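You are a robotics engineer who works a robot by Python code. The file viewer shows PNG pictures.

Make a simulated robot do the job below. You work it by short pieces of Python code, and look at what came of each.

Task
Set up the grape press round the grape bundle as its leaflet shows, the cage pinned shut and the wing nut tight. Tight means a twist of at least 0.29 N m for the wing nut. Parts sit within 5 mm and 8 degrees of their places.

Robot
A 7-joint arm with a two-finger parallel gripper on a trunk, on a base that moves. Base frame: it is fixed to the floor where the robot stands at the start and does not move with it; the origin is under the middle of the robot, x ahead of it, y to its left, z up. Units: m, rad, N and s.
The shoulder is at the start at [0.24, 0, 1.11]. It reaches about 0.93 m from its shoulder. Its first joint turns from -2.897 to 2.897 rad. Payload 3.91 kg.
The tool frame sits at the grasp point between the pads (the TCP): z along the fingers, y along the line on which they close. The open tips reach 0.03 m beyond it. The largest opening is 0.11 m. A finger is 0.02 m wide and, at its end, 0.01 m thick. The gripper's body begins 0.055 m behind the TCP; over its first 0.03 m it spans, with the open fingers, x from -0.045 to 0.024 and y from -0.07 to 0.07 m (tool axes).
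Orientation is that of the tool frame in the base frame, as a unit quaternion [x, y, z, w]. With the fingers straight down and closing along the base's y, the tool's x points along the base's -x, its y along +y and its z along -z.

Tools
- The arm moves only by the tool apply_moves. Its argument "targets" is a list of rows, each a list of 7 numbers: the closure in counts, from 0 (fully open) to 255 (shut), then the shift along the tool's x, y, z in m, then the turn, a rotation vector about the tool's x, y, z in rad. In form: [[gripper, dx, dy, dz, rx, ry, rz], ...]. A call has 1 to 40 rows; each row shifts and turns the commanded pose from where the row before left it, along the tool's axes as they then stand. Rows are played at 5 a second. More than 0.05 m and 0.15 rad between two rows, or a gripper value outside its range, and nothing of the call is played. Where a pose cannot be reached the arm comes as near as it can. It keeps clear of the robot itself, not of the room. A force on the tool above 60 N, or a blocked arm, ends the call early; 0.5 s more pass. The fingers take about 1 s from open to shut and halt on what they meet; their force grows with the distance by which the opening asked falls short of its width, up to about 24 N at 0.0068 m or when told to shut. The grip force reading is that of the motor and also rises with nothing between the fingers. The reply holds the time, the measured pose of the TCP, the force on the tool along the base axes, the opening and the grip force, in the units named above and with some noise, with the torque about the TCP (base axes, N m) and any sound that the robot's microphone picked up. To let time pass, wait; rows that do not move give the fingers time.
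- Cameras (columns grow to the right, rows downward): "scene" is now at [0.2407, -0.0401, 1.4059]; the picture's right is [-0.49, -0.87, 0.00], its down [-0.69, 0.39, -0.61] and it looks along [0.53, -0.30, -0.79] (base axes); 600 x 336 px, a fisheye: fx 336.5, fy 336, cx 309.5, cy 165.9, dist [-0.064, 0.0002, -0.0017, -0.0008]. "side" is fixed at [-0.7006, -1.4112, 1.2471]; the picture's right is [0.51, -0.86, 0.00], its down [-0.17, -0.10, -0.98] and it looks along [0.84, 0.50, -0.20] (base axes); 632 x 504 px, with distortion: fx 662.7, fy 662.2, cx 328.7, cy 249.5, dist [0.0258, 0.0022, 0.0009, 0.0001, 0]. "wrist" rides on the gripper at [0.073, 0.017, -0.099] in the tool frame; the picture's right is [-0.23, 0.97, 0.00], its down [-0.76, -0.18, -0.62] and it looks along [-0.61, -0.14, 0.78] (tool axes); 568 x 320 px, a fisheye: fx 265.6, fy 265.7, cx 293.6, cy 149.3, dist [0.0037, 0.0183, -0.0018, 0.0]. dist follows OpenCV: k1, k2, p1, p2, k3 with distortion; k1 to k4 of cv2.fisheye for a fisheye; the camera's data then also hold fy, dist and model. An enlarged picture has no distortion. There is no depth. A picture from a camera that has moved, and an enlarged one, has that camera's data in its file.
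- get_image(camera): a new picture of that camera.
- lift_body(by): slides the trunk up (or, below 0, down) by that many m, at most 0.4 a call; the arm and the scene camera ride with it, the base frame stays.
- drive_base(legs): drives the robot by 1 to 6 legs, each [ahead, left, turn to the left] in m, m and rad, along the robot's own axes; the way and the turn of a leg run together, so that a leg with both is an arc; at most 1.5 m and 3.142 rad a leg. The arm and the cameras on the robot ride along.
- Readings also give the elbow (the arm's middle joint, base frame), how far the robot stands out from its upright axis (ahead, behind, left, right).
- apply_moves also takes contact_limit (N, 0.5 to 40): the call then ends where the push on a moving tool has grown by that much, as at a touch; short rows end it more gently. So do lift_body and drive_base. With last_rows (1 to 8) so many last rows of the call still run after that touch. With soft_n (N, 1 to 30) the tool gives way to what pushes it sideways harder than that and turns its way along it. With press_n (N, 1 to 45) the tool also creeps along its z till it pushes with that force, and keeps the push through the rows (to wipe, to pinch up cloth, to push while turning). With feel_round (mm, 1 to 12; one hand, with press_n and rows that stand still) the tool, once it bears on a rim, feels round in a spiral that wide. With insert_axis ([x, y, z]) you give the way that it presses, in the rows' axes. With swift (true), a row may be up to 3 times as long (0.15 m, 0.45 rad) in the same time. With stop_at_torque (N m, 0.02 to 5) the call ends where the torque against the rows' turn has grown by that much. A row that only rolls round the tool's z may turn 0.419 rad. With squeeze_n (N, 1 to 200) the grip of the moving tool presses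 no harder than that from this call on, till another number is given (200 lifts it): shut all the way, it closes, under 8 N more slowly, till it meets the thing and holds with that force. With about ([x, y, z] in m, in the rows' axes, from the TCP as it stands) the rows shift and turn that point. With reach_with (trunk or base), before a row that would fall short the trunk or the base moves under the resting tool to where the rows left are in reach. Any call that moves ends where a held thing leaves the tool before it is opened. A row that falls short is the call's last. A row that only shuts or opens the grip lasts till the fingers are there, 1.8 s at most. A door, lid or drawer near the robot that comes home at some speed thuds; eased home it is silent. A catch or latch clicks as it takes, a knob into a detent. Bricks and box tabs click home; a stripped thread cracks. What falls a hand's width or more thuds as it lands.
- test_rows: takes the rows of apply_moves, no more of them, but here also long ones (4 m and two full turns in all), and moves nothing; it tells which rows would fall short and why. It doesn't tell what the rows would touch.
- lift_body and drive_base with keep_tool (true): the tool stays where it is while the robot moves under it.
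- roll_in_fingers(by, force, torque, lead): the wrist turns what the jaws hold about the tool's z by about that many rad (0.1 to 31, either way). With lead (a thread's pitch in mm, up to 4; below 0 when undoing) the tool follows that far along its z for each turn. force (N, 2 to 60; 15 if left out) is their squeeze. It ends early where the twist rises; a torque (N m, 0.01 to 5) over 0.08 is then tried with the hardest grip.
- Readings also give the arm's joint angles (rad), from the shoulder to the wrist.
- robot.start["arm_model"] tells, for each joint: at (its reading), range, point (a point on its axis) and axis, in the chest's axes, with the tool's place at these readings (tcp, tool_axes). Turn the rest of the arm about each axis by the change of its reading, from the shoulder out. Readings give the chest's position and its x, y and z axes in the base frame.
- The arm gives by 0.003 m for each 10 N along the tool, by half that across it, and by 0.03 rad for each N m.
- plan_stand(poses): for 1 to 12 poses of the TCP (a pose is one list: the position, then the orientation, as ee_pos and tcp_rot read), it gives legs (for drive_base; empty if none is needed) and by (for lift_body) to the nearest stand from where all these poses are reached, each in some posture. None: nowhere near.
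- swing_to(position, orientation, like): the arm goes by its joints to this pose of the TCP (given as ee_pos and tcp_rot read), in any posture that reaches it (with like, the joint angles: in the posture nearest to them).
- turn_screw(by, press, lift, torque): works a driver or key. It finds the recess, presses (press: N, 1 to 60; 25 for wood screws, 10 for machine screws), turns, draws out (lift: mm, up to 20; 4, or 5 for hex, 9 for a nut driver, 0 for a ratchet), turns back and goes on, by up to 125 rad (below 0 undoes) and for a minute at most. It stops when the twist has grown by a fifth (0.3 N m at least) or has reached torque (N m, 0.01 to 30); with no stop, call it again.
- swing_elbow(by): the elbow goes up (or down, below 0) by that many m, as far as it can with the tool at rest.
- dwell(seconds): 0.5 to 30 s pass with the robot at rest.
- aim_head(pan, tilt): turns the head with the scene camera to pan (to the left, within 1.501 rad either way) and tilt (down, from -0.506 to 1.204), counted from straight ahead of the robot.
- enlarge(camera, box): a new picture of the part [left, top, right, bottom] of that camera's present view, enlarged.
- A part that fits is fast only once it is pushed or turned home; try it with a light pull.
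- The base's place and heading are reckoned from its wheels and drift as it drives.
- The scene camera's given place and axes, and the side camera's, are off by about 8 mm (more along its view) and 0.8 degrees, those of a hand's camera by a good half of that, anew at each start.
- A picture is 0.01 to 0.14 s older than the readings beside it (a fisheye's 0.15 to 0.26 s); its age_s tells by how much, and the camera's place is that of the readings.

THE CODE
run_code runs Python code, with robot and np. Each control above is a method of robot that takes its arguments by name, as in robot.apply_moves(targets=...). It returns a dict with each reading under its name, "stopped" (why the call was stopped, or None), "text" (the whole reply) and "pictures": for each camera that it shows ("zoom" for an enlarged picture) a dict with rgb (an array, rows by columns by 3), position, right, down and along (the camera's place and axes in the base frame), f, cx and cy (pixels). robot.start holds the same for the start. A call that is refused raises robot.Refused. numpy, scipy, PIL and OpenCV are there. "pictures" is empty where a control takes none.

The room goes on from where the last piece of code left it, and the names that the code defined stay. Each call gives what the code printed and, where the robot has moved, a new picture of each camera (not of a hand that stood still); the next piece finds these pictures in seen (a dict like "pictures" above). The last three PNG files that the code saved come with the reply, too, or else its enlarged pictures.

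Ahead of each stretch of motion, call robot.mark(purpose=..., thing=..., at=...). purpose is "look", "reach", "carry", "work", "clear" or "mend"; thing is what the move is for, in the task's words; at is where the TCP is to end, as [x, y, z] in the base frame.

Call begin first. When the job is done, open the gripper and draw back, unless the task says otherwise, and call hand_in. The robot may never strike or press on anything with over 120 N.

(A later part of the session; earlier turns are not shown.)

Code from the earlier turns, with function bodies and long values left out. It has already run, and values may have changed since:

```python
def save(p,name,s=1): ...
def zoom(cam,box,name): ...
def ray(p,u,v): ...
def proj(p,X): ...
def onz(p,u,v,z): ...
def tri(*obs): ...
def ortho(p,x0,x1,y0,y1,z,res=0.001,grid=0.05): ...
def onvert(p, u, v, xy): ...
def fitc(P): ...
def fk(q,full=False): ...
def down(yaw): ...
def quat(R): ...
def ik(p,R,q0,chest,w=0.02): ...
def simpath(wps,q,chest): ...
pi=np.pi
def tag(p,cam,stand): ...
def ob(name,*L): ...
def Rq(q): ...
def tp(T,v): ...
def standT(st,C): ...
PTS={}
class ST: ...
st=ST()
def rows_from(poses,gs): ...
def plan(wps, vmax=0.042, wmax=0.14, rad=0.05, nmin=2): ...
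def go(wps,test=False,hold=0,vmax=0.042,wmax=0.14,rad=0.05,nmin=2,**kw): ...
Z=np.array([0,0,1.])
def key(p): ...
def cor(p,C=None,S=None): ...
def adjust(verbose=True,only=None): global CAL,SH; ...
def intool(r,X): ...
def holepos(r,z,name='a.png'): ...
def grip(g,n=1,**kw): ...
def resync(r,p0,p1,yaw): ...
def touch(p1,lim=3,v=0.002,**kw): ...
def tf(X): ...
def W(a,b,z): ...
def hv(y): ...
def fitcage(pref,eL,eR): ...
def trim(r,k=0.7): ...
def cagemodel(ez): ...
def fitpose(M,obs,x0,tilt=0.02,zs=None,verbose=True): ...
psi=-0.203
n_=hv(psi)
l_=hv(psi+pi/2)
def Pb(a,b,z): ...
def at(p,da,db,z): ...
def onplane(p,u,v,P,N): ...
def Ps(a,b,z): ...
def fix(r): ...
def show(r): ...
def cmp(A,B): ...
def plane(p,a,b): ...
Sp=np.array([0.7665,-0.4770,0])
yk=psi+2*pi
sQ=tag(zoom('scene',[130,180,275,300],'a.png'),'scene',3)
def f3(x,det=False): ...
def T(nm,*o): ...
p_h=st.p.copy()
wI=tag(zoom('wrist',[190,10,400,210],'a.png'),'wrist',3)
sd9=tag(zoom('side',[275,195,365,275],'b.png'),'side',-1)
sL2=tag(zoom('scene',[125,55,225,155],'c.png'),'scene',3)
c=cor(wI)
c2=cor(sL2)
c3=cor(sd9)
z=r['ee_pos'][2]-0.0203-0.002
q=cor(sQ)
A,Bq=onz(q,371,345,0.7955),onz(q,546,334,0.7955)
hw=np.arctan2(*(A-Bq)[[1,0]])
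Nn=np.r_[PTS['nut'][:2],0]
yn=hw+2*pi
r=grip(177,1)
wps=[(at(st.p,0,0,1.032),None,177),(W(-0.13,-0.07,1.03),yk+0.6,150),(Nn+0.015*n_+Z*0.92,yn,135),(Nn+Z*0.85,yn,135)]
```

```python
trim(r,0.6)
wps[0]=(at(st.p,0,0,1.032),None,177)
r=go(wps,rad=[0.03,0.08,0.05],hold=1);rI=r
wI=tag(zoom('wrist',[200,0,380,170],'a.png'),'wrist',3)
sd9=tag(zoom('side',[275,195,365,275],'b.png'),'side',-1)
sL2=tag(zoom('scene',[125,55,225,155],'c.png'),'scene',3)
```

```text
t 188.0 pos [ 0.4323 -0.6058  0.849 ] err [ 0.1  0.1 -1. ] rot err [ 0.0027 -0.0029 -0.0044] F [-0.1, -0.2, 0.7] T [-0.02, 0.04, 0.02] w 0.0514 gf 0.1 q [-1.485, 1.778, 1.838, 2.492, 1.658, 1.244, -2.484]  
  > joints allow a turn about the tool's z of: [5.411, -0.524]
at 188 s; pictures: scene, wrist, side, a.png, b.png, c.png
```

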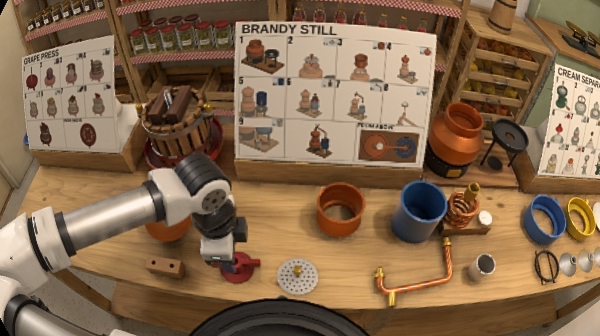

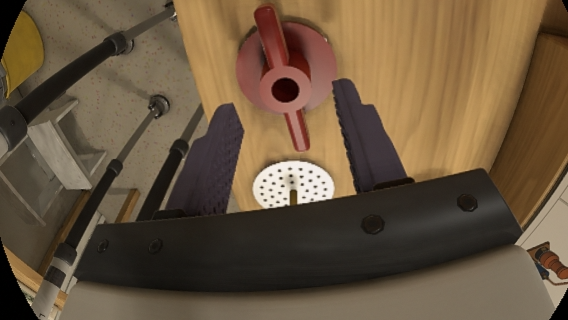

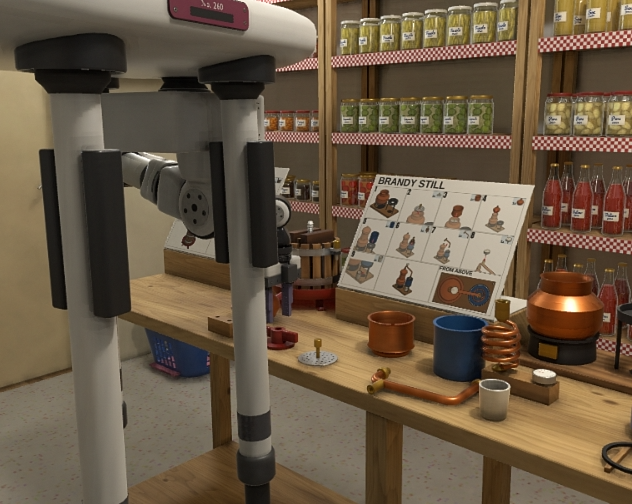

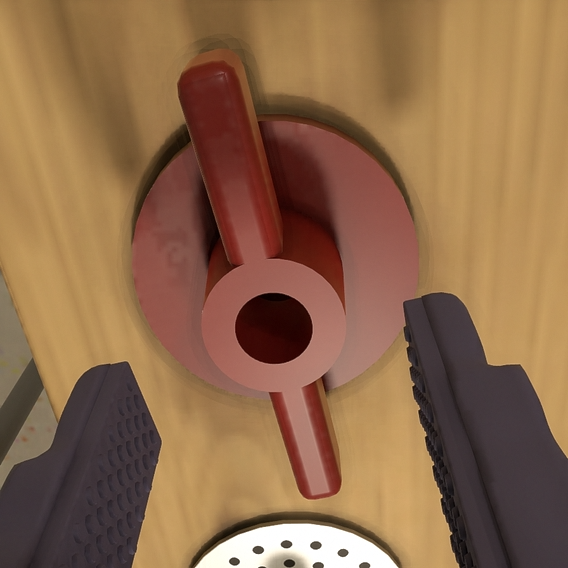

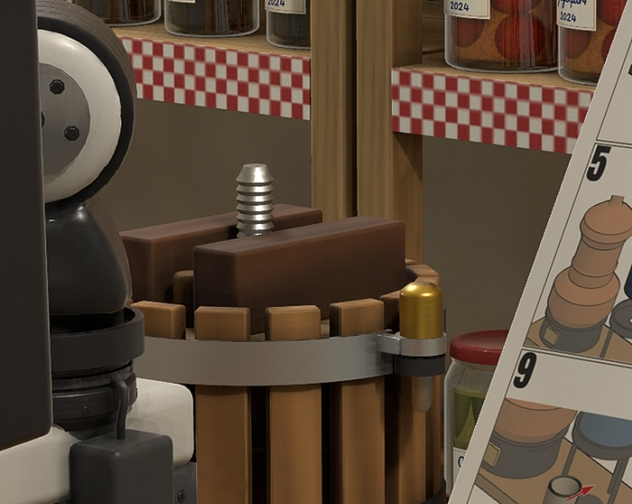

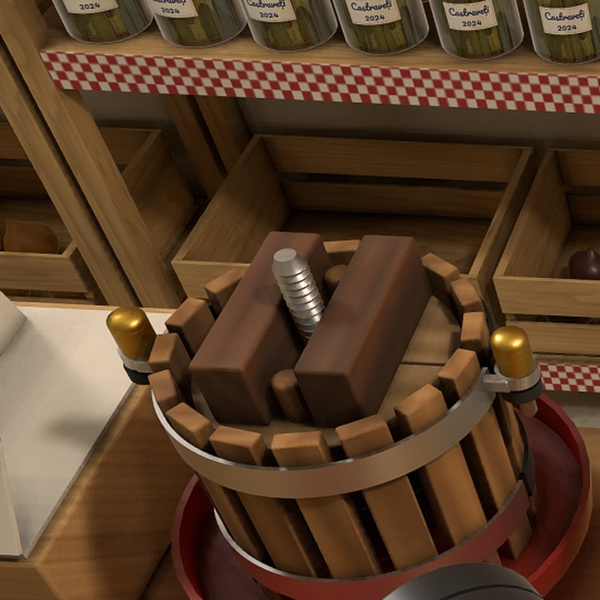

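```python
c=cor(wI)
for z in(0.795,0.7965):
    h=fitc([onz(c,u,v,z) for u,v in[(202,328),(222,278),(272,258),(325,277),(346,322),(327,372),(275,392),(222,373)]]);b=fitc([onz(c,u,v,z) for u,v in[(235,329),(273,293),(313,327),(274,364)]]);print(z,h[:2],b[:2],intool(r,np.r_[b[0],z]))
A,Bq=onz(c,204,66,0.795),onz(c,322,498,0.795);print(np.arctan2(*(A-Bq)[[1,0]]),np.linalg.norm(A-Bq),(A+Bq)/2)
for z in(0.765,0.767,0.769):print(z,fitc([onz(c,u,v,z) for u,v in[(133,255),(160,168),(300,124),(380,165),(419,255),(385,350),(180,365)]])[:2])
print([tf(onvert(cor(sd9),255,v,Sp[:2])[0]*Z+Sp) for v in(166,183,195,206,217,229)])
```

```text
0.795 (array([ 0.4305, -0.6088]), np.float64(0.0163)) (array([ 0.4305, -0.6088]), np.float64(0.0087)) [-0.0033 -0.0017  0.054 ]
0.7965 (array([ 0.4308, -0.6081]), np.float64(0.0161)) (array([ 0.4308, -0.6081]), np.float64(0.0086)) [-0.0026 -0.0015  0.0525]
1.4913060021632252 0.1031015357328948 [ 0.431  -0.6077  0.795 ]
0.765 (array([ 0.4302, -0.6087]), np.float64(0.0367))
0.767 (array([ 0.4305, -0.608 ]), np.float64(0.0363))
0.769 (array([ 0.4308, -0.6072]), np.float64(0.0359))
[array([0.    , 0.    , 0.9767]), array([0.    , 0.    , 0.9694]), array([0.    , 0.    , 0.9643]), array([0.    , 0.    , 0.9597]), array([0.   , 0.   , 0.955]), array([0.    , 0.    , 0.9498])]
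at 188 s; pictures: none, as the robot has not moved
```

```python
trim(rI,0.5)
Nn=np.array([0.4312,-0.6075,0]);yn=1.492+2*pi
r=go([(Nn+Z*0.802,yn,150)],vmax=0.02)
r=grip(255,2);zn=r['ee_pos'][2]
wN0=tag(zoom('wrist',[200,20,380,200],'a.png'),'wrist',3);rN0=r
Sp=W(-0.0005,-0.001,0);print(Sp)
y0=psi+2*pi+2.65
wps=[(Nn+0.01*n_+Z*0.90,yn+0.05),(W(-0.17,-0.06,1.03),yn+0.55),(W(-0.05,0,1.04),y0),(W(0,0,1.04),None),(W(0,0,1.028),None)]
go(wps,rad=[0.05,0.07,0.03,0.006],vmax=0.038,test=True)
```

```text
t 189.3 pos [ 0.431  -0.6075  0.8011] err [-0.2 -0.  -0.9] rot err [ 0.0028 -0.0001 -0.0021] F [-0.2, 0.6, -0.7] T [-0.04, 0.03, 0.0] w 0.0453 gf 0.1 q [-1.445, 1.71, 1.977, 2.461, 1.808, 1.21, -2.522]  
  > joints allow a turn about the tool's z of: [5.585, -0.524]
t 190.6 pos [ 0.4306 -0.6075  0.8011] err [-0.6 -0.  -0.9] rot err [ 0.0001  0.0028 -0.0007] F [-0.9, -0.1, 1.0] T [0.04, -0.07, -0.01] w 0.0331 gf 23.9 q [-1.445, 1.71, 1.977, 2.461, 1.806, 1.211, -2.52]  
  > mean force: [0.32, -0.01, 0.27]
  > joints allow a turn about the tool's z of: [5.585, -0.524]
[ 0.7658 -0.4779  0.    ]
16 every row is in reach
at 191 s; pictures: scene, wrist, side, a.png
```

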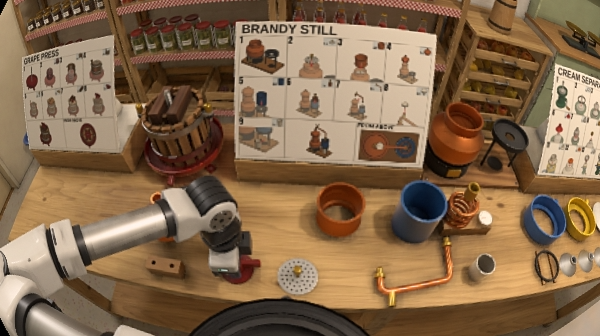

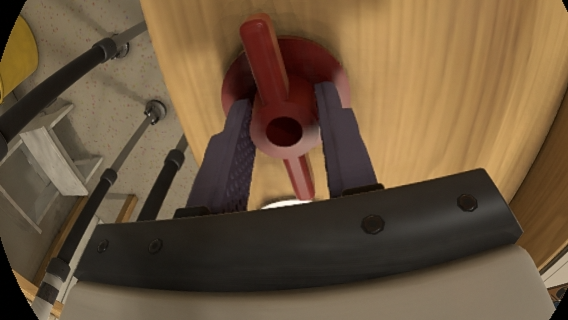

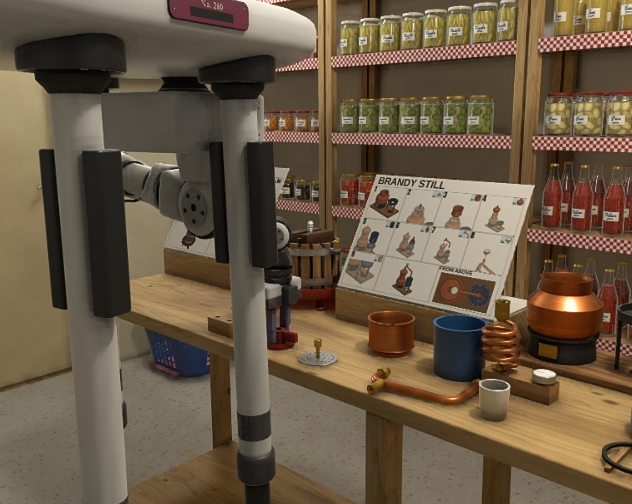

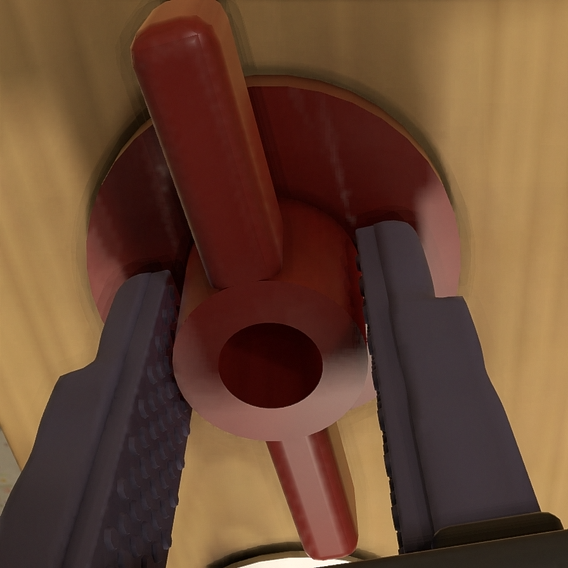

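```python
y0=psi+2*pi+2.72
wps=[(Nn+0.01*n_+Z*0.90,yn+0.05),(W(-0.17,-0.06,1.03),yn+0.55),(W(-0.05,0,1.04),y0),(W(0,0,1.04),None),(W(0,0,1.028),None)]
r=go(wps,rad=[0.05,0.07,0.03,0.006],vmax=0.038,hold=2);rI=r
wI=tag(zoom('wrist',[150,0,420,200],'a.png'),'wrist',3)
sd9=tag(zoom('side',[275,190,355,260],'b.png'),'side',-1)
sL2=tag(zoom('scene',[115,45,215,145],'c.png'),'scene',3)
```

```text
t 194.3 pos [ 0.7655 -0.477   1.0282] err [-0.3  0.9  0.2] rot err [-0.0032  0.0031 -0.0053] F [0.2, 0.0, -4.2] T [-0.02, 0.0, -0.01] w 0.0331 gf 24.1 q [-0.859, 1.854, 1.686, 1.033, 1.267, 1.62, -2.679]  
  > mean force: [0.13, -0.06, -3.71]
  > joints allow a turn about the tool's z of: [5.585, -0.349]
at 194 s; pictures: scene, wrist, side, a.png, b.png, c.png
```

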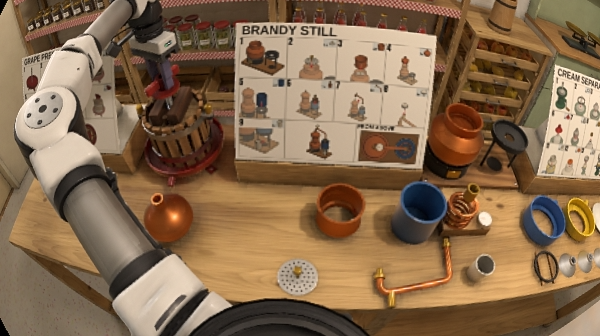

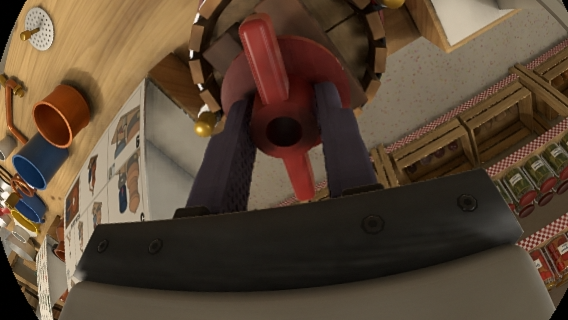

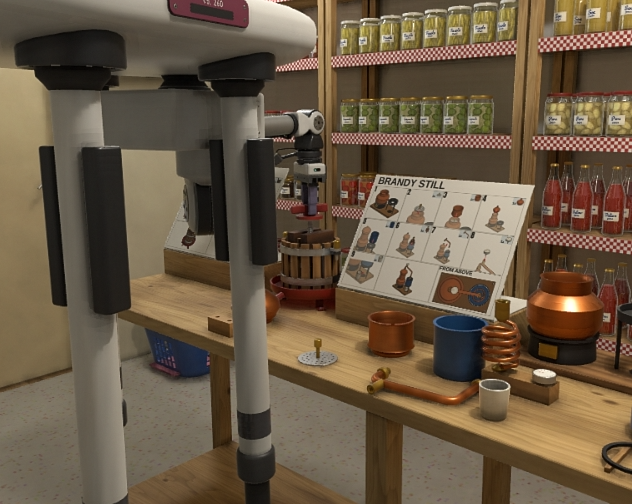

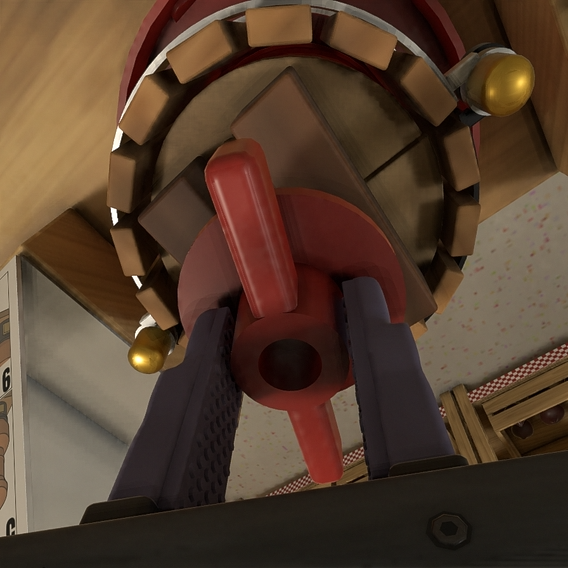

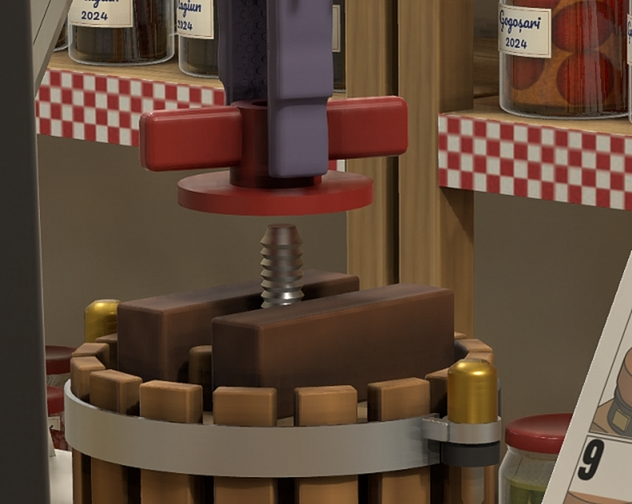

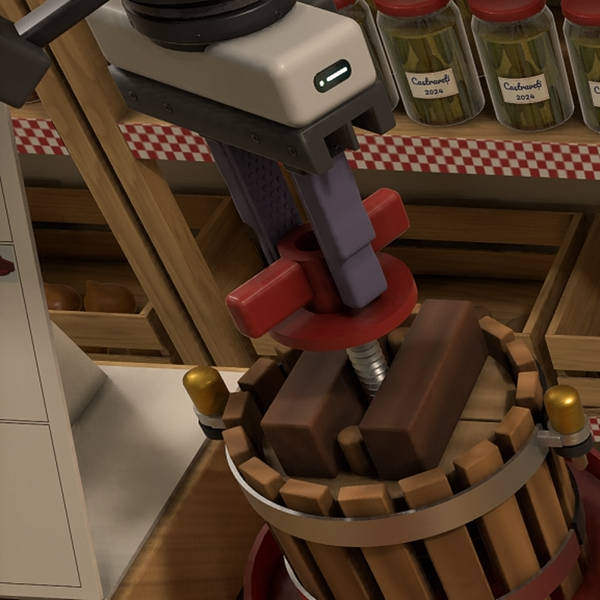

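```python
c=cor(wI);c2=cor(sL2);c3=cor(sd9)
zf=onvert(c3,178,184,Sp[:2])[0];zb=onvert(c3,178,201,Sp[:2])[0];print(zf,zb,onvert(c3,282,226,Sp[:2]),onvert(c3,178,190,Sp[:2]),onvert(c3,374,190,Sp[:2]))
a=fitc([onz(c2,u,v,zb) for u,v in[(278,341),(300,350),(335,350),(370,341),(400,323),(416,300)]]);print('scene flange bottom',a,tf(np.r_[a[0],zb]))
a=fitc([onz(c2,u,v,zf) for u,v in[(271,322),(300,337),(335,337),(370,327),(400,308),(414,283),(405,262),(385,252)]]);print('scene flange top',a,tf(np.r_[a[0],zf]))
pl=T('pinL',(c2,200,377),(c3,102,302));pr=T('pinR',(c2,563,395),(c3,472,363));print((pl+pr)/2)
print('wrist pins',tf(onz(c,510,86,0.9357)),tf(onz(c,146,359,0.9357)))
zh=r['ee_pos'][2]-0.0052
b=fitc([onz(c,u,v,zh) for u,v in[(259,364),(290,339),(322,363),(291,391)]]);print('wrist bore',b,tf(np.r_[b[0],zh]),intool(r,np.r_[b[0],zh]))
print('spindle scene',tf(onz(c2,375,385,onvert(c2,375,385,Sp[:2])[0])),onvert(c2,375,385,Sp[:2]),onvert(c2,362,352,Sp[:2]))
print('tcp',tf(r['ee_pos']))
```

```text
0.9927 0.9864 (np.float64(0.9768), -0.0005) (np.float64(0.9905), -0.0384) (np.float64(0.99), 0.0333)
scene flange bottom (array([ 0.764 , -0.4769]), np.float64(0.0355), array([-0.0003,  0.0004, -0.    , -0.0001, -0.0002,  0.0002])) [-0.002   0.0006  0.9864]
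scene flange top (array([ 0.7654, -0.4782]), np.float64(0.0351), array([-0.0008,  0.0006,  0.0005, -0.0001, -0.0004, -0.0003,  0.0002,  0.0003])) [-0.0003 -0.0004  0.9927]
pinL [-0.0067  0.0886  0.9394] [0.001, 0.001]
pinR [-0.005  -0.0981  0.9387] [0.0004, 0.0004]
[-0.0059 -0.0048  0.9391]
wrist pins [0.0014 0.0934 0.9357] [ 0.0004 -0.0947  0.9357]
wrist bore (array([ 0.7666, -0.4776]), np.float64(0.0086), array([-0.,  0., -0.,  0.])) [0.0007 0.0004 1.023 ] [-0.0012  0.0002  0.0052]
spindle scene [-0.0006  0.0009  0.9356] (np.float64(0.9356), -0.001) (np.float64(0.9565), -0.0007)
tcp [-0.0005  0.0008  1.0282]
at 194 s; pictures: none, as the robot has not moved
```

```python
p_h=st.p.copy()
r=go([(at(p_h,0.0005,-0.0016,p_h[2]-0.006),None)],vmax=0.006)
r=touch(at(p_h,0.0005,-0.0016,1.000),5,0.002)
sd9=tag(zoom('side',[275,190,355,260],'b.png'),'side',-1)
```

```text
t 195.2 pos [ 0.7649 -0.4798  1.0219] err [-1.1 -0.3 -0.1] rot err [-0.0038  0.0012 -0.0053] F [0.1, -0.2, -3.8] T [0.0, 0.01, 0.0] w 0.0331 gf 24.1 q [-0.859, 1.847, 1.689, 1.044, 1.271, 1.609, -2.686]  
  > joints allow a turn about the tool's z of: [5.585, -0.349]
t 197.8 pos [ 0.7674 -0.4788  1.0081] err [1.4 0.7 8.1] rot err [-0.0038  0.0012 -0.0053] F [0.4, -0.4, -2.1] T [-0.08, 0.08, -0.01] w 0.0331 gf 24.2 q [-0.86, 1.831, 1.7, 1.049, 1.279, 1.592, -2.688] STOP stopped in row 10: the force on the tool changed by as much as was asked; the commanded pose now lies on the row's line, as far along as the tool got
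  > joints allow a turn about the tool's z of: [5.585, -0.349]
  > stopped in row 10: the force on the tool changed by as much as was asked; the commanded pose now lies on the row's line, as far along as the tool got
at 198 s; pictures: scene, wrist, side, b.png
```

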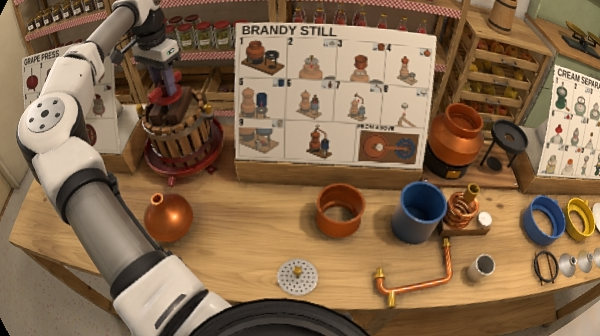

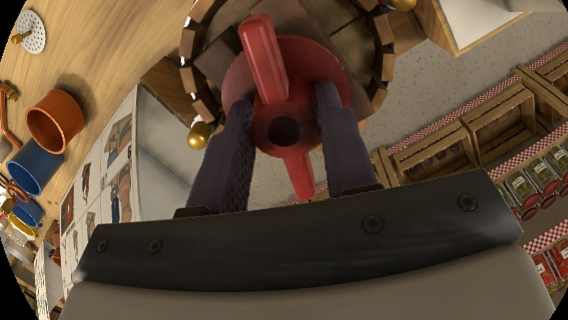

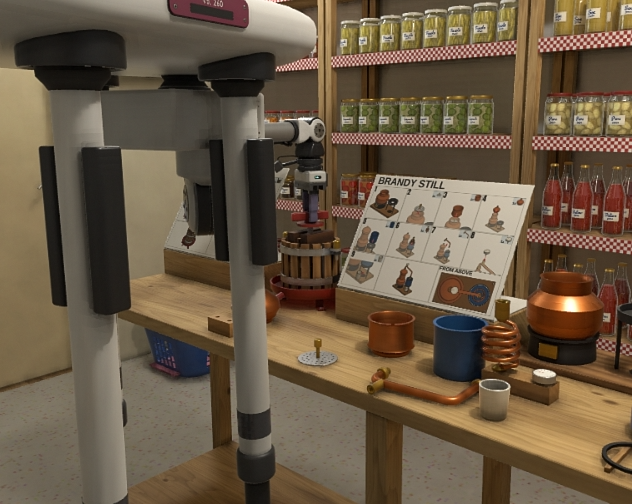

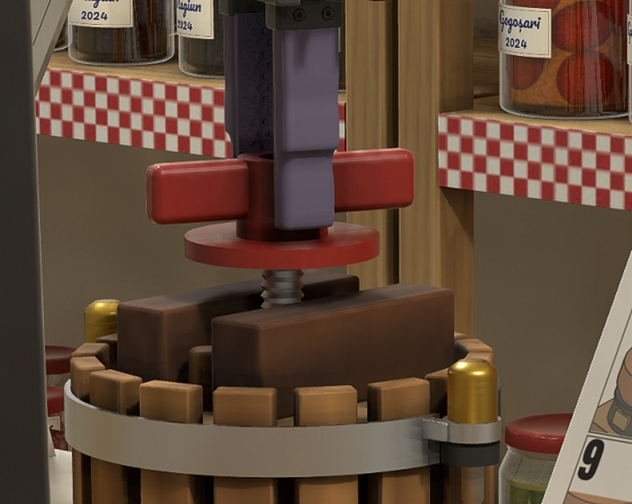

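```python
robot.mark(purpose='work',thing='wing nut',at=W(0,0,1.003).tolist())
ang=np.array([0.12,0.22]+[0.3]*16+[0.22,0.12]);print(ang.sum())
rows=[[255,0,0,0,0,0,float(a)] for a in ang]
z0=r['ee_pos'][2]
r=robot.apply_moves(targets=rows,press_n=5,stop_at_torque=0.25);fix(r)
def sync(r,yaw_guess):
    R=Rq(r['tcp_rot']);y=np.arctan2(R[1,0],R[0,0]);st.yaw=y+2*pi*round((yaw_guess-y)/2/pi);st.R=down(st.yaw);st.p=np.array(r['ee_pos'])
sync(r,y0-ang.sum());show(r);print('turned',y0-st.yaw,'sank',z0-r['ee_pos'][2])
sd9=tag(zoom('side',[275,190,355,260],'b.png'),'side',-1)
```

```text
5.479999999999999
t 202.3 pos [ 0.767  -0.4777  1.0061] err [0. 0. 0.] rot err [-0.0016 -0.0042 -0.    ] F [1.1, 1.9, 1.3] T [-0.02, -0.02, 0.06] w 0.0331 gf 24.1 q [-0.869, 1.714, 1.508, 1.061, 1.475, 1.691, 2.759]  
  > joints allow a turn about the tool's z of: [0.175, -5.76]
turned 5.478336824481405 sank 0.0020000000000000018
at 202 s; pictures: scene, wrist, side, b.png
```

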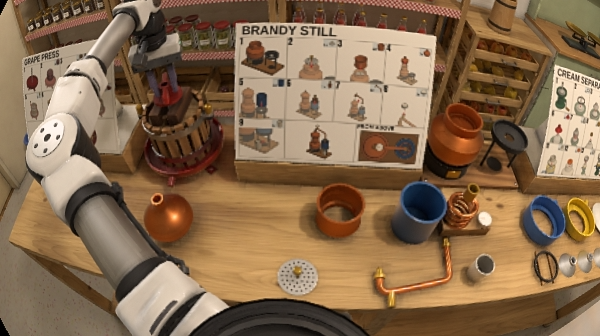

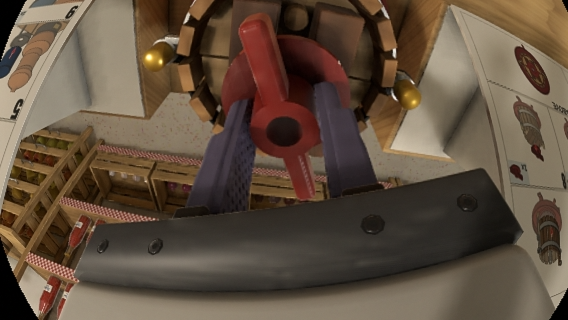

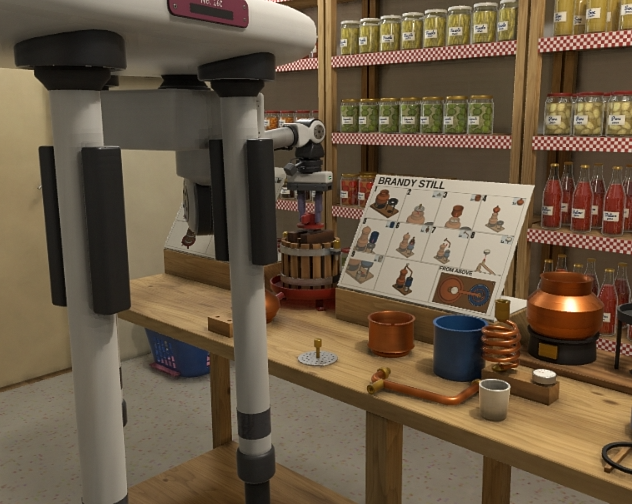

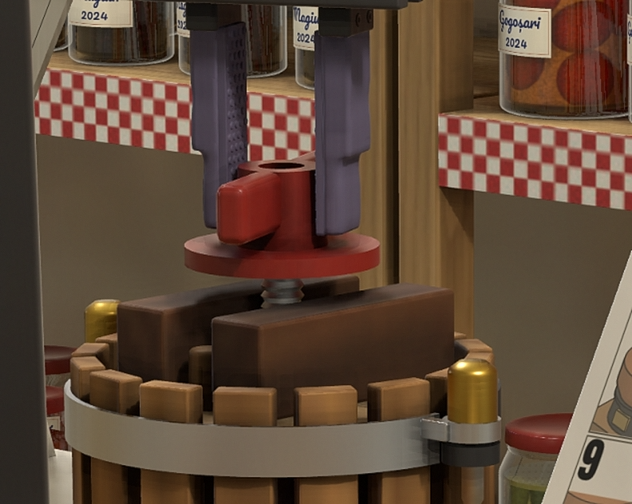

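```python
sdG=tag(zoom('side',[292,215,330,245],'a.png'),'side',-1)
print(sdG['f'],[onvert(cor(sd9),184,v,Sp[:2]) for v in(247,264)])
```

```text
10173.0 [(np.float64(0.9693), -0.0365), (np.float64(0.963), -0.0366)]
at 202 s; pictures: a.png
```

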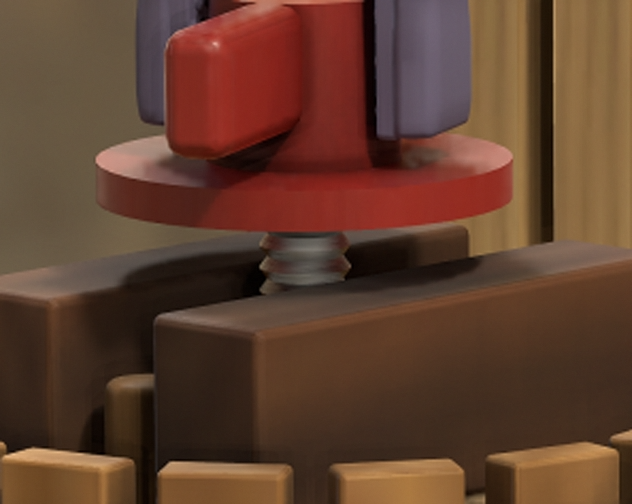

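```python
g=cor(sdG)
def onb(p,u,v,b): return tf(onplane(p,u,v,W(0,b,0),l_))
print('flange bottom',onvert(g,96,197,Sp[:2]),onvert(g,513,196,Sp[:2]))
print('block2 inner top',onb(g,200,306,-0.0125),onb(g,400,270,-0.0125),'block1 inner top',onb(g,100,291,0.0115),onb(g,460,228,0.0115))
```

```text
flange bottom (np.float64(0.9636), -0.0365) (np.float64(0.9633), 0.0354)
block2 inner top [-0.0391 -0.0125  0.9507] [ 0.0098 -0.0125  0.9507] block1 inner top [-0.0392  0.0115  0.9505] [0.0503 0.0115 0.9503]
at 202 s; pictures: none, as the robot has not moved
```

```python
Cn=np.array(r['ee_pos']);Cn[2]=0;Cn=(Cn+Sp)/2;print(tf(Cn))
wing=st.yaw;zb0=0.9634;Rr=0.038;th0=wing+1.15
def circ(th,z): return Cn+Rr*hv(th)+Z*z
robot.mark(purpose='work',thing='wing nut',at=circ(th0,1.006).tolist())
st.g=255
r=grip(152,1)
r=go([(at(st.p,0,0,1.038),None,152),(circ(th0,1.040),st.yaw+0.35,255)],vmax=0.02,rad=0.006,hold=1)
print(r['gripper_width'])
```

```text
[0.0006 0.0002 0.    ]
t 203.9 pos [ 0.7671 -0.4778  1.0062] err [ 0.1 -0.1  0.1] rot err [-0.0016 -0.0042 -0.002 ] F [0.8, 0.2, -0.4] T [-0.01, -0.02, -0.03] w 0.044 gf 0.0 q [-0.869, 1.714, 1.508, 1.059, 1.475, 1.691, 2.763]  
  > mean force: [-0.07, 0.41, -0.56]
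  > joints allow a turn about the tool's z of: [0.175, -5.76]
t 205.6 pos [ 0.7564 -0.5161  1.0388] err [-1.  -1.4 -1.2] rot err [-0.0025  0.0014 -0.0016] F [0.5, -0.3, 0.0] T [0.02, 0.0, 0.01] w 0.0 gf 18.4 q [-0.867, 1.766, 1.487, 1.145, 1.422, 1.728, 2.314]  
  > joints allow a turn about the tool's z of: [0.698, -5.411]
0.0
at 206 s; pictures: scene, wrist, side
```

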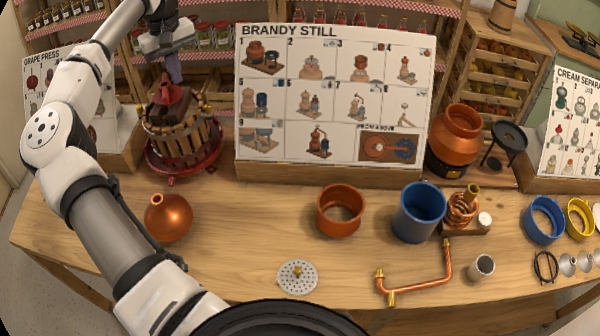

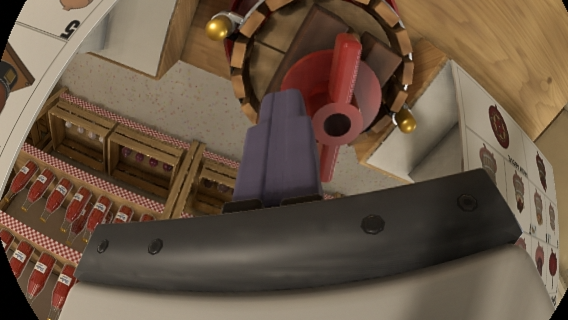

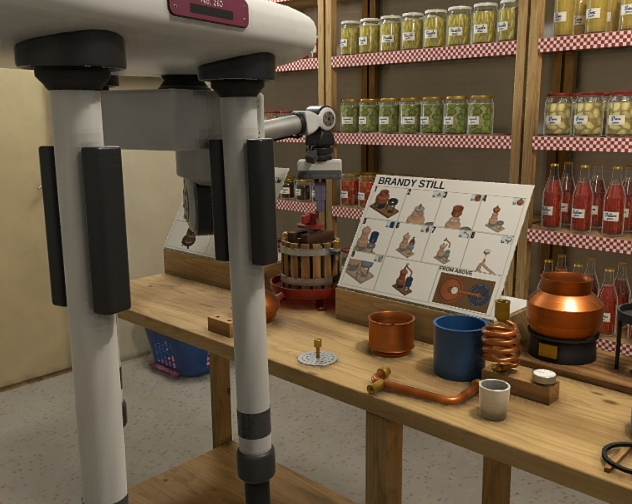

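```python
trim(r,0.6)
def crank(steps,zs=None,dyaw=0.12,**kw):
    global th
    poses=[];y=st.yaw
    for i,s in enumerate(steps):
        th-=s;y+=dyaw*min(1,s/0.4+0.3);turn=max(0,wing+0.49-th)/2/pi
        z=zb0+0.0435-0.004*turn+(zs[i] if zs is not None and i<len(zs) else 0)
        poses.append((circ(th,z),down(y)))
    r=robot.apply_moves(targets=rows_from(poses,[255]*len(poses)),**kw)
    st.p,st.R,st.yaw=poses[-1][0],poses[-1][1],y;show(r);print('nut turns',(wing+0.49-th)/2/pi);return r
th=th0
r=crank([0.0,0.04,0.1,0.18,0.28,0.36,0.42,0.45,0.45,0.45,0.45,0.35,0.2,0.08],zs=[0.027,0.017,0.007,0.001])
sdG=tag(zoom('side',[292,215,330,245],'a.png'),'side',-1)
```

```text
t 208.9 pos [ 0.7957 -0.4543  1.0024] err [-0.6  0.2 -2.5] rot err [-0.0021  0.004  -0.0048] F [0.9, 0.8, 0.8] T [0.0, 0.0, 0.03] w 0.0 gf 18.6 q [-0.742, 1.733, 1.59, 0.771, 1.442, 1.676, 1.227]  
  > joints allow a turn about the tool's z of: [1.745, -4.189]
nut turns 0.5013380707394702
at 209 s; pictures: scene, wrist, side, a.png
```

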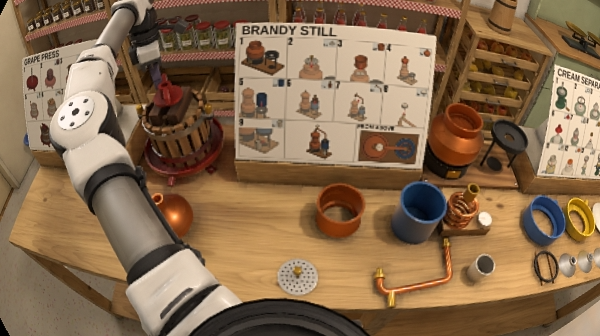

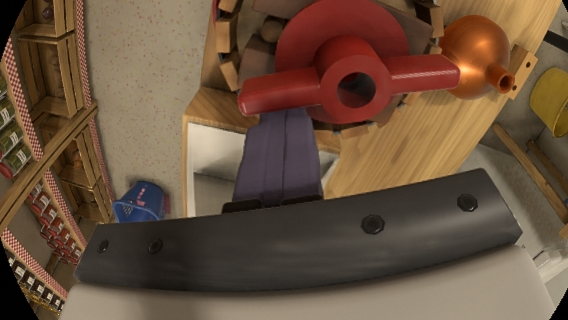

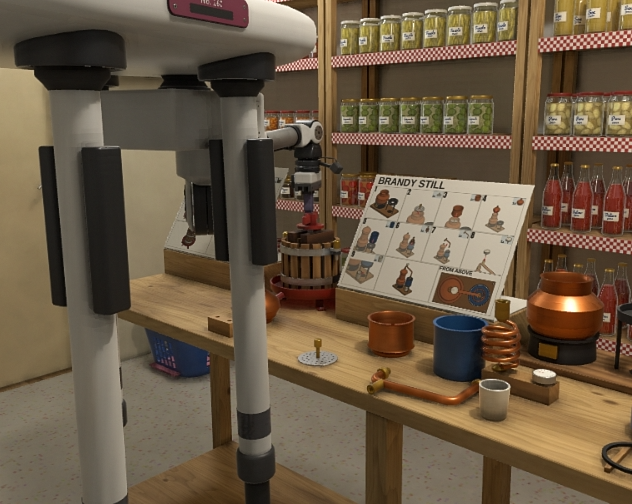

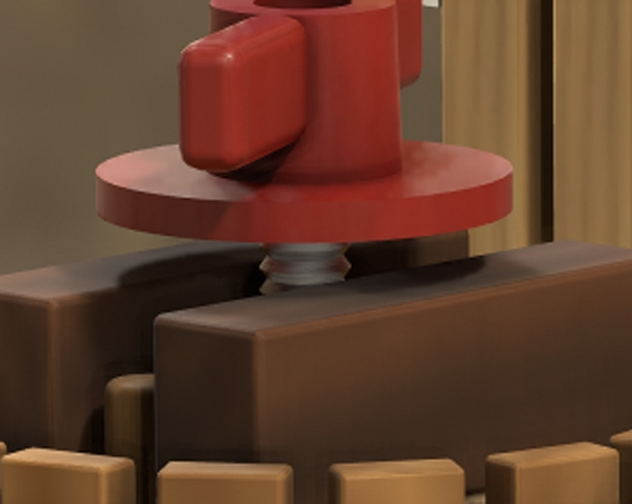

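```python
steps=[0.12,0.28,0.42]+[0.5]*25+[0.42,0.28,0.12];print(sum(steps)/2/pi)
r=crank(steps,dyaw=0.115)
sdG=tag(zoom('side',[292,215,330,245],'a.png'),'side',-1)
wI=tag(zoom('wrist',[150,0,480,200],'b.png'),'wrist',3)
```

```text
2.2504508953194002
t 215.5 pos [ 0.7895 -0.5092  0.995 ] err [-0.2 -1.3 -0.9] rot err [-0.0018 -0.0036 -0.0066] F [1.0, 0.3, -1.0] T [0.0, 0.01, -0.03] w 0.0 gf 19.2 q [-0.771, 1.815, 1.737, 0.988, 1.276, 1.566, -2.409]  
  > joints allow a turn about the tool's z of: [5.411, -0.524]
nut turns 2.75178896605887
at 216 s; pictures: scene, wrist, side, a.png, b.png
```

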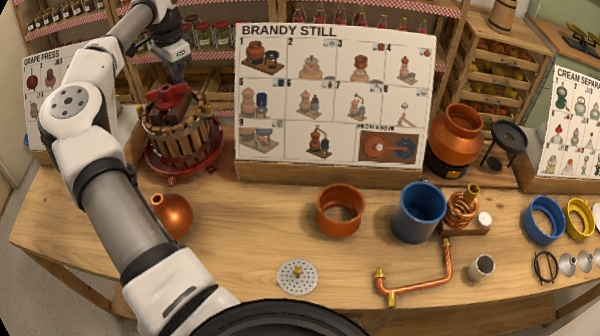

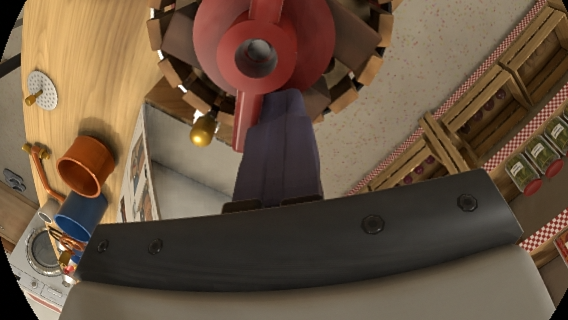

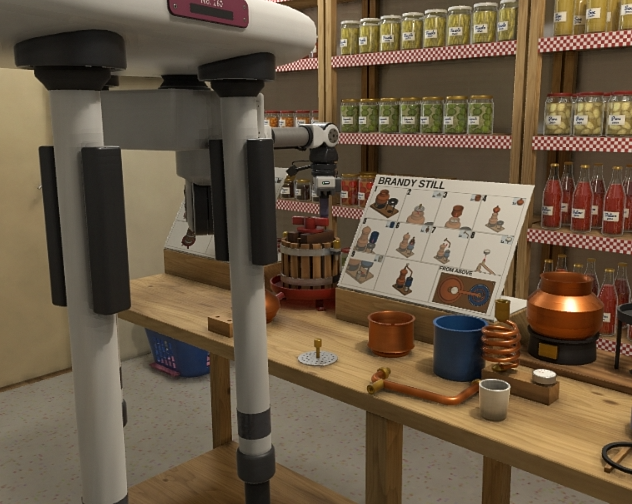

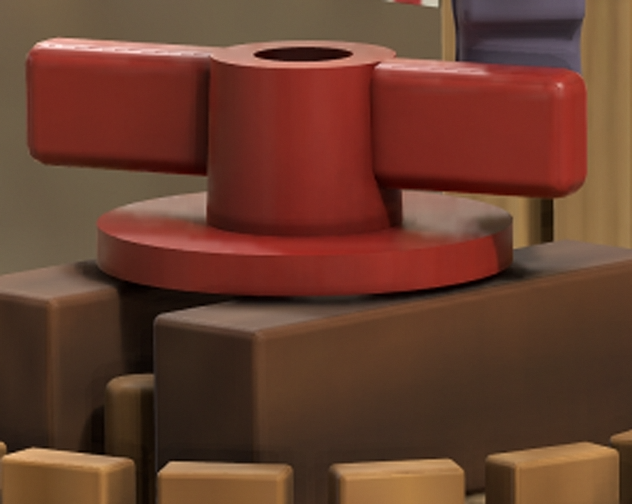

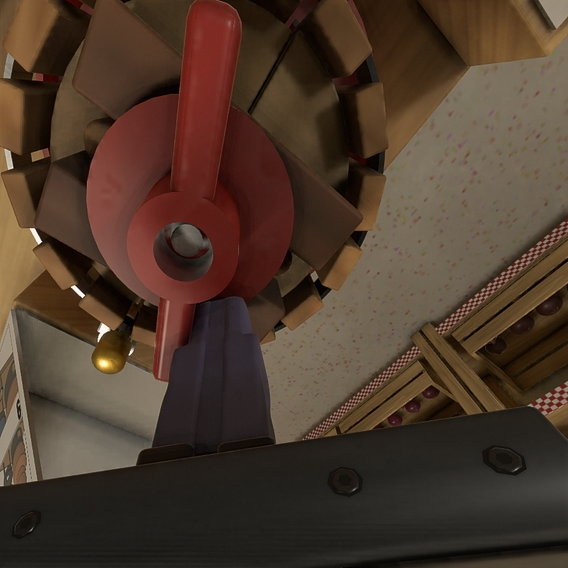

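```python
c=cor(wI);zt=0.9523+0.0355
A,Bq=onz(c,215,2,zt),onz(c,167,381,zt);hw=np.arctan2(*(A-Bq)[[1,0]]);hw+=2*pi*round((st.yaw-hw)/2/pi)
b=fitc([onz(c,u,v,zt+0.001) for u,v in[(153,253),(183,222),(213,251),(183,283)]]);print(hw,st.yaw,np.linalg.norm(A-Bq),b,tf(np.r_[b[0],0]),tf(Cn))
trim(r,0.5)
back=hv(th+pi/2)*0.003
robot.mark(purpose='work',thing='wing nut',at=(Cn+Z*0.9935).tolist())
wps=[(st.p+back+Z*0.004,None,255),(at(st.p+back,0,0,1.03),None,255),(Cn+Z*1.032,hw,135)]
go(wps,vmax=0.02,rad=[0.002,0.008],test=True)
```

```text
8.049603046377648 8.500848482698188 0.10179464725940565 (array([ 0.7655, -0.4831]), np.float64(0.0088), array([-0.0001,  0.0001, -0.0001,  0.0001])) [ 0.0008 -0.0052  0.    ] [0.0006 0.0002 0.    ]
7 every row is in reach
at 216 s; pictures: scene, wrist, side
```

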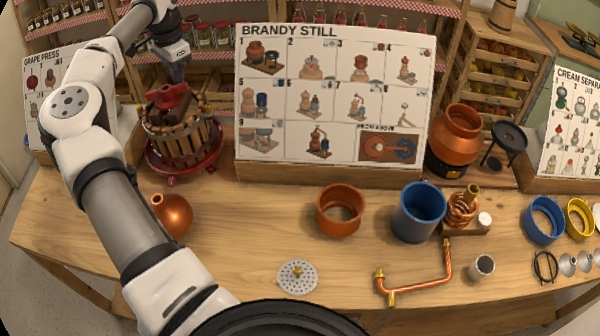

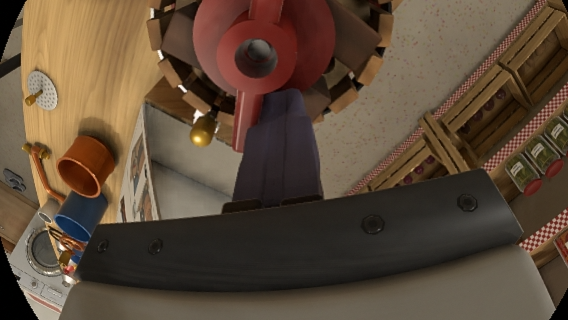

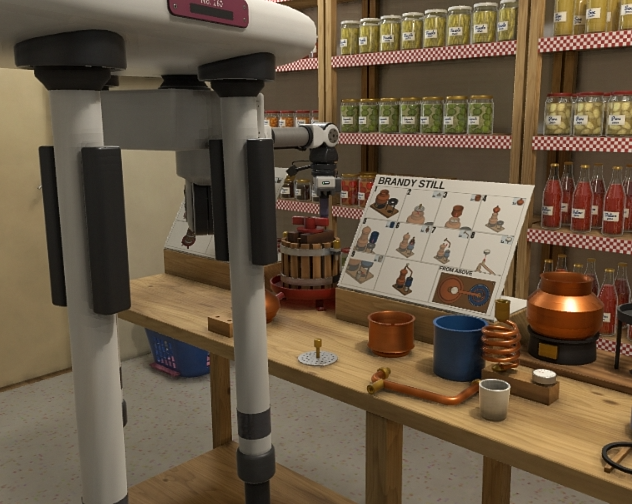

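```python
wps[-1]=(Cn+Z*1.032,hw-0.04,135)
r=go(wps,vmax=0.02,rad=[0.002,0.008],hold=3);rI=r
wI=tag(zoom('wrist',[200,0,380,190],'b.png'),'wrist',3)
```

```text
t 217.8 pos [ 0.7664 -0.477   1.0322] err [0.  0.8 0.2] rot err [-0.003   0.0026  0.0013] F [0.4, -1.0, -0.1] T [-0.01, -0.04, 0.01] w 0.0522 gf 0.1 q [-0.852, 1.852, 1.676, 1.018, 1.274, 1.63, -1.887]  
  > mean force: [0.59, 0.09, -0.07]
  > joints allow a turn about the tool's z of: [4.887, -1.047]
at 218 s; pictures: scene, wrist, side, b.png
```

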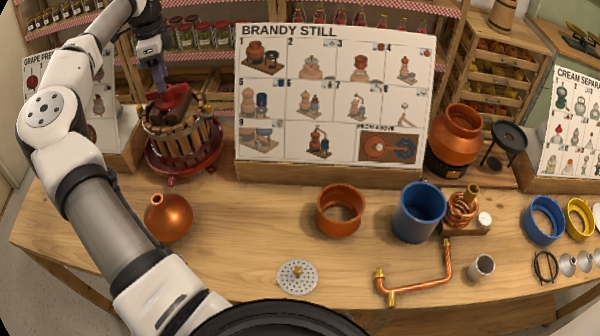

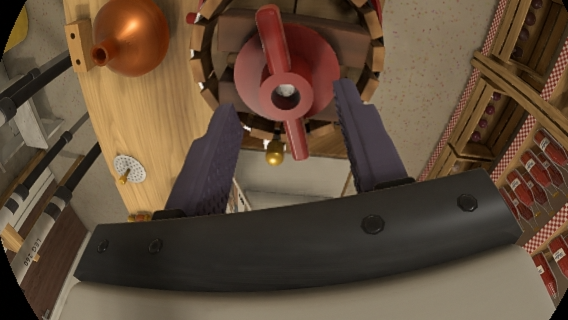

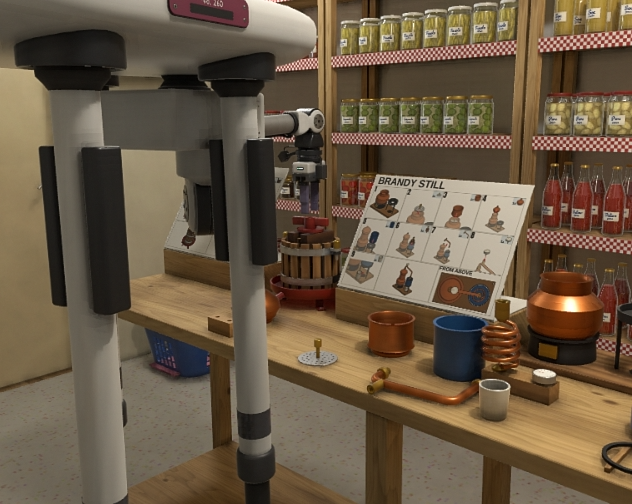

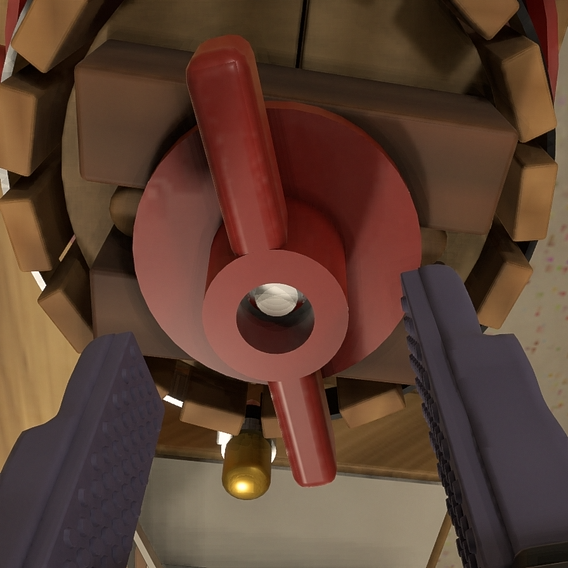

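```python
c=cor(wI);b=fitc([onz(c,u,v,0.9885) for u,v in[(236,318),(275,282),(315,317),(276,353)]]);print(intool(r,np.r_[b[0],0.9885]),tf(np.r_[b[0],0]),tf(r['ee_pos']))
trim(rI,0.6)
r=go([(Cn+Z*0.9945,None,150)],vmax=0.018)
r=grip(255,2);print('start yaw',st.yaw);ya=st.yaw
def turn(angs,**kw):
    rows=[[255,0,0,0.004*a/2/pi,0,0,float(a)] for a in angs];y=st.yaw
    r=robot.apply_moves(targets=rows,**kw);fix(r);R=Rq(r['tcp_rot']);yy=np.arctan2(R[1,0],R[0,0]);d=(y-yy+0.3)%(2*pi)-0.3
    st.yaw=y-d;st.R=down(st.yaw);st.p=np.array(r['ee_pos']);show(r);print('turned',d,'total',ya-st.yaw);return r
r=turn([0.08]+[0.14]*13+[0.09]+[0.06]*25,stop_at_torque=0.15)
sdG=tag(zoom('side',[292,215,330,245],'a.png'),'side',-1)
wI=tag(zoom('wrist',[150,0,420,200],'b.png'),'wrist',3)
```

```text
[-0.0031 -0.0004  0.0437] [ 0.001  -0.0022  0.    ] [0.0004 0.001  1.0322]
t 219.2 pos [ 0.7665 -0.4779  0.9942] err [ 0.1 -0.1 -0.3] rot err [-0.0017  0.0041  0.0013] F [-0.2, 0.0, 0.2] T [0.0, -0.02, -0.02] w 0.0458 gf 0.0 q [-0.867, 1.806, 1.702, 1.066, 1.299, 1.574, -1.911]  
  > joints allow a turn about the tool's z of: [4.887, -1.047]
t 220.4 pos [ 0.7677 -0.4791  0.9937] err [ 1.3 -1.3 -0.8] rot err [-0.003   0.0026  0.0013] F [1.0, 0.7, 1.1] T [-0.05, 0.28, -0.04] w 0.0333 gf 23.7 q [-0.867, 1.806, 1.702, 1.065, 1.299, 1.573, -1.911]  
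  > mean force: [0.38, -0.01, -0.07]
  > joints allow a turn about the tool's z of: [4.887, -1.047]
start yaw 8.009603046377649
t 225.5 pos [ 0.7667 -0.4787  0.9933] err [0. 0. 0.] rot err [-0.0044 -0.0005 -0.    ] F [-0.4, 0.0, 1.1] T [0.03, 0.03, -0.13] w 0.0333 gf 24.1 q [-0.874, 1.742, 1.595, 1.07, 1.405, 1.628, 0.487] STOP stopped in row 24: the torque grew by the amount asked; the commanded pose is now the measured one
  > joints allow a turn about the tool's z of: [2.443, -3.491]
  > stopped in row 24: the torque grew by the amount asked; the commanded pose is now the measured one
turned 2.4112865080529593 total 2.4112865080529593
at 226 s; pictures: scene, wrist, side, a.png, b.png
```

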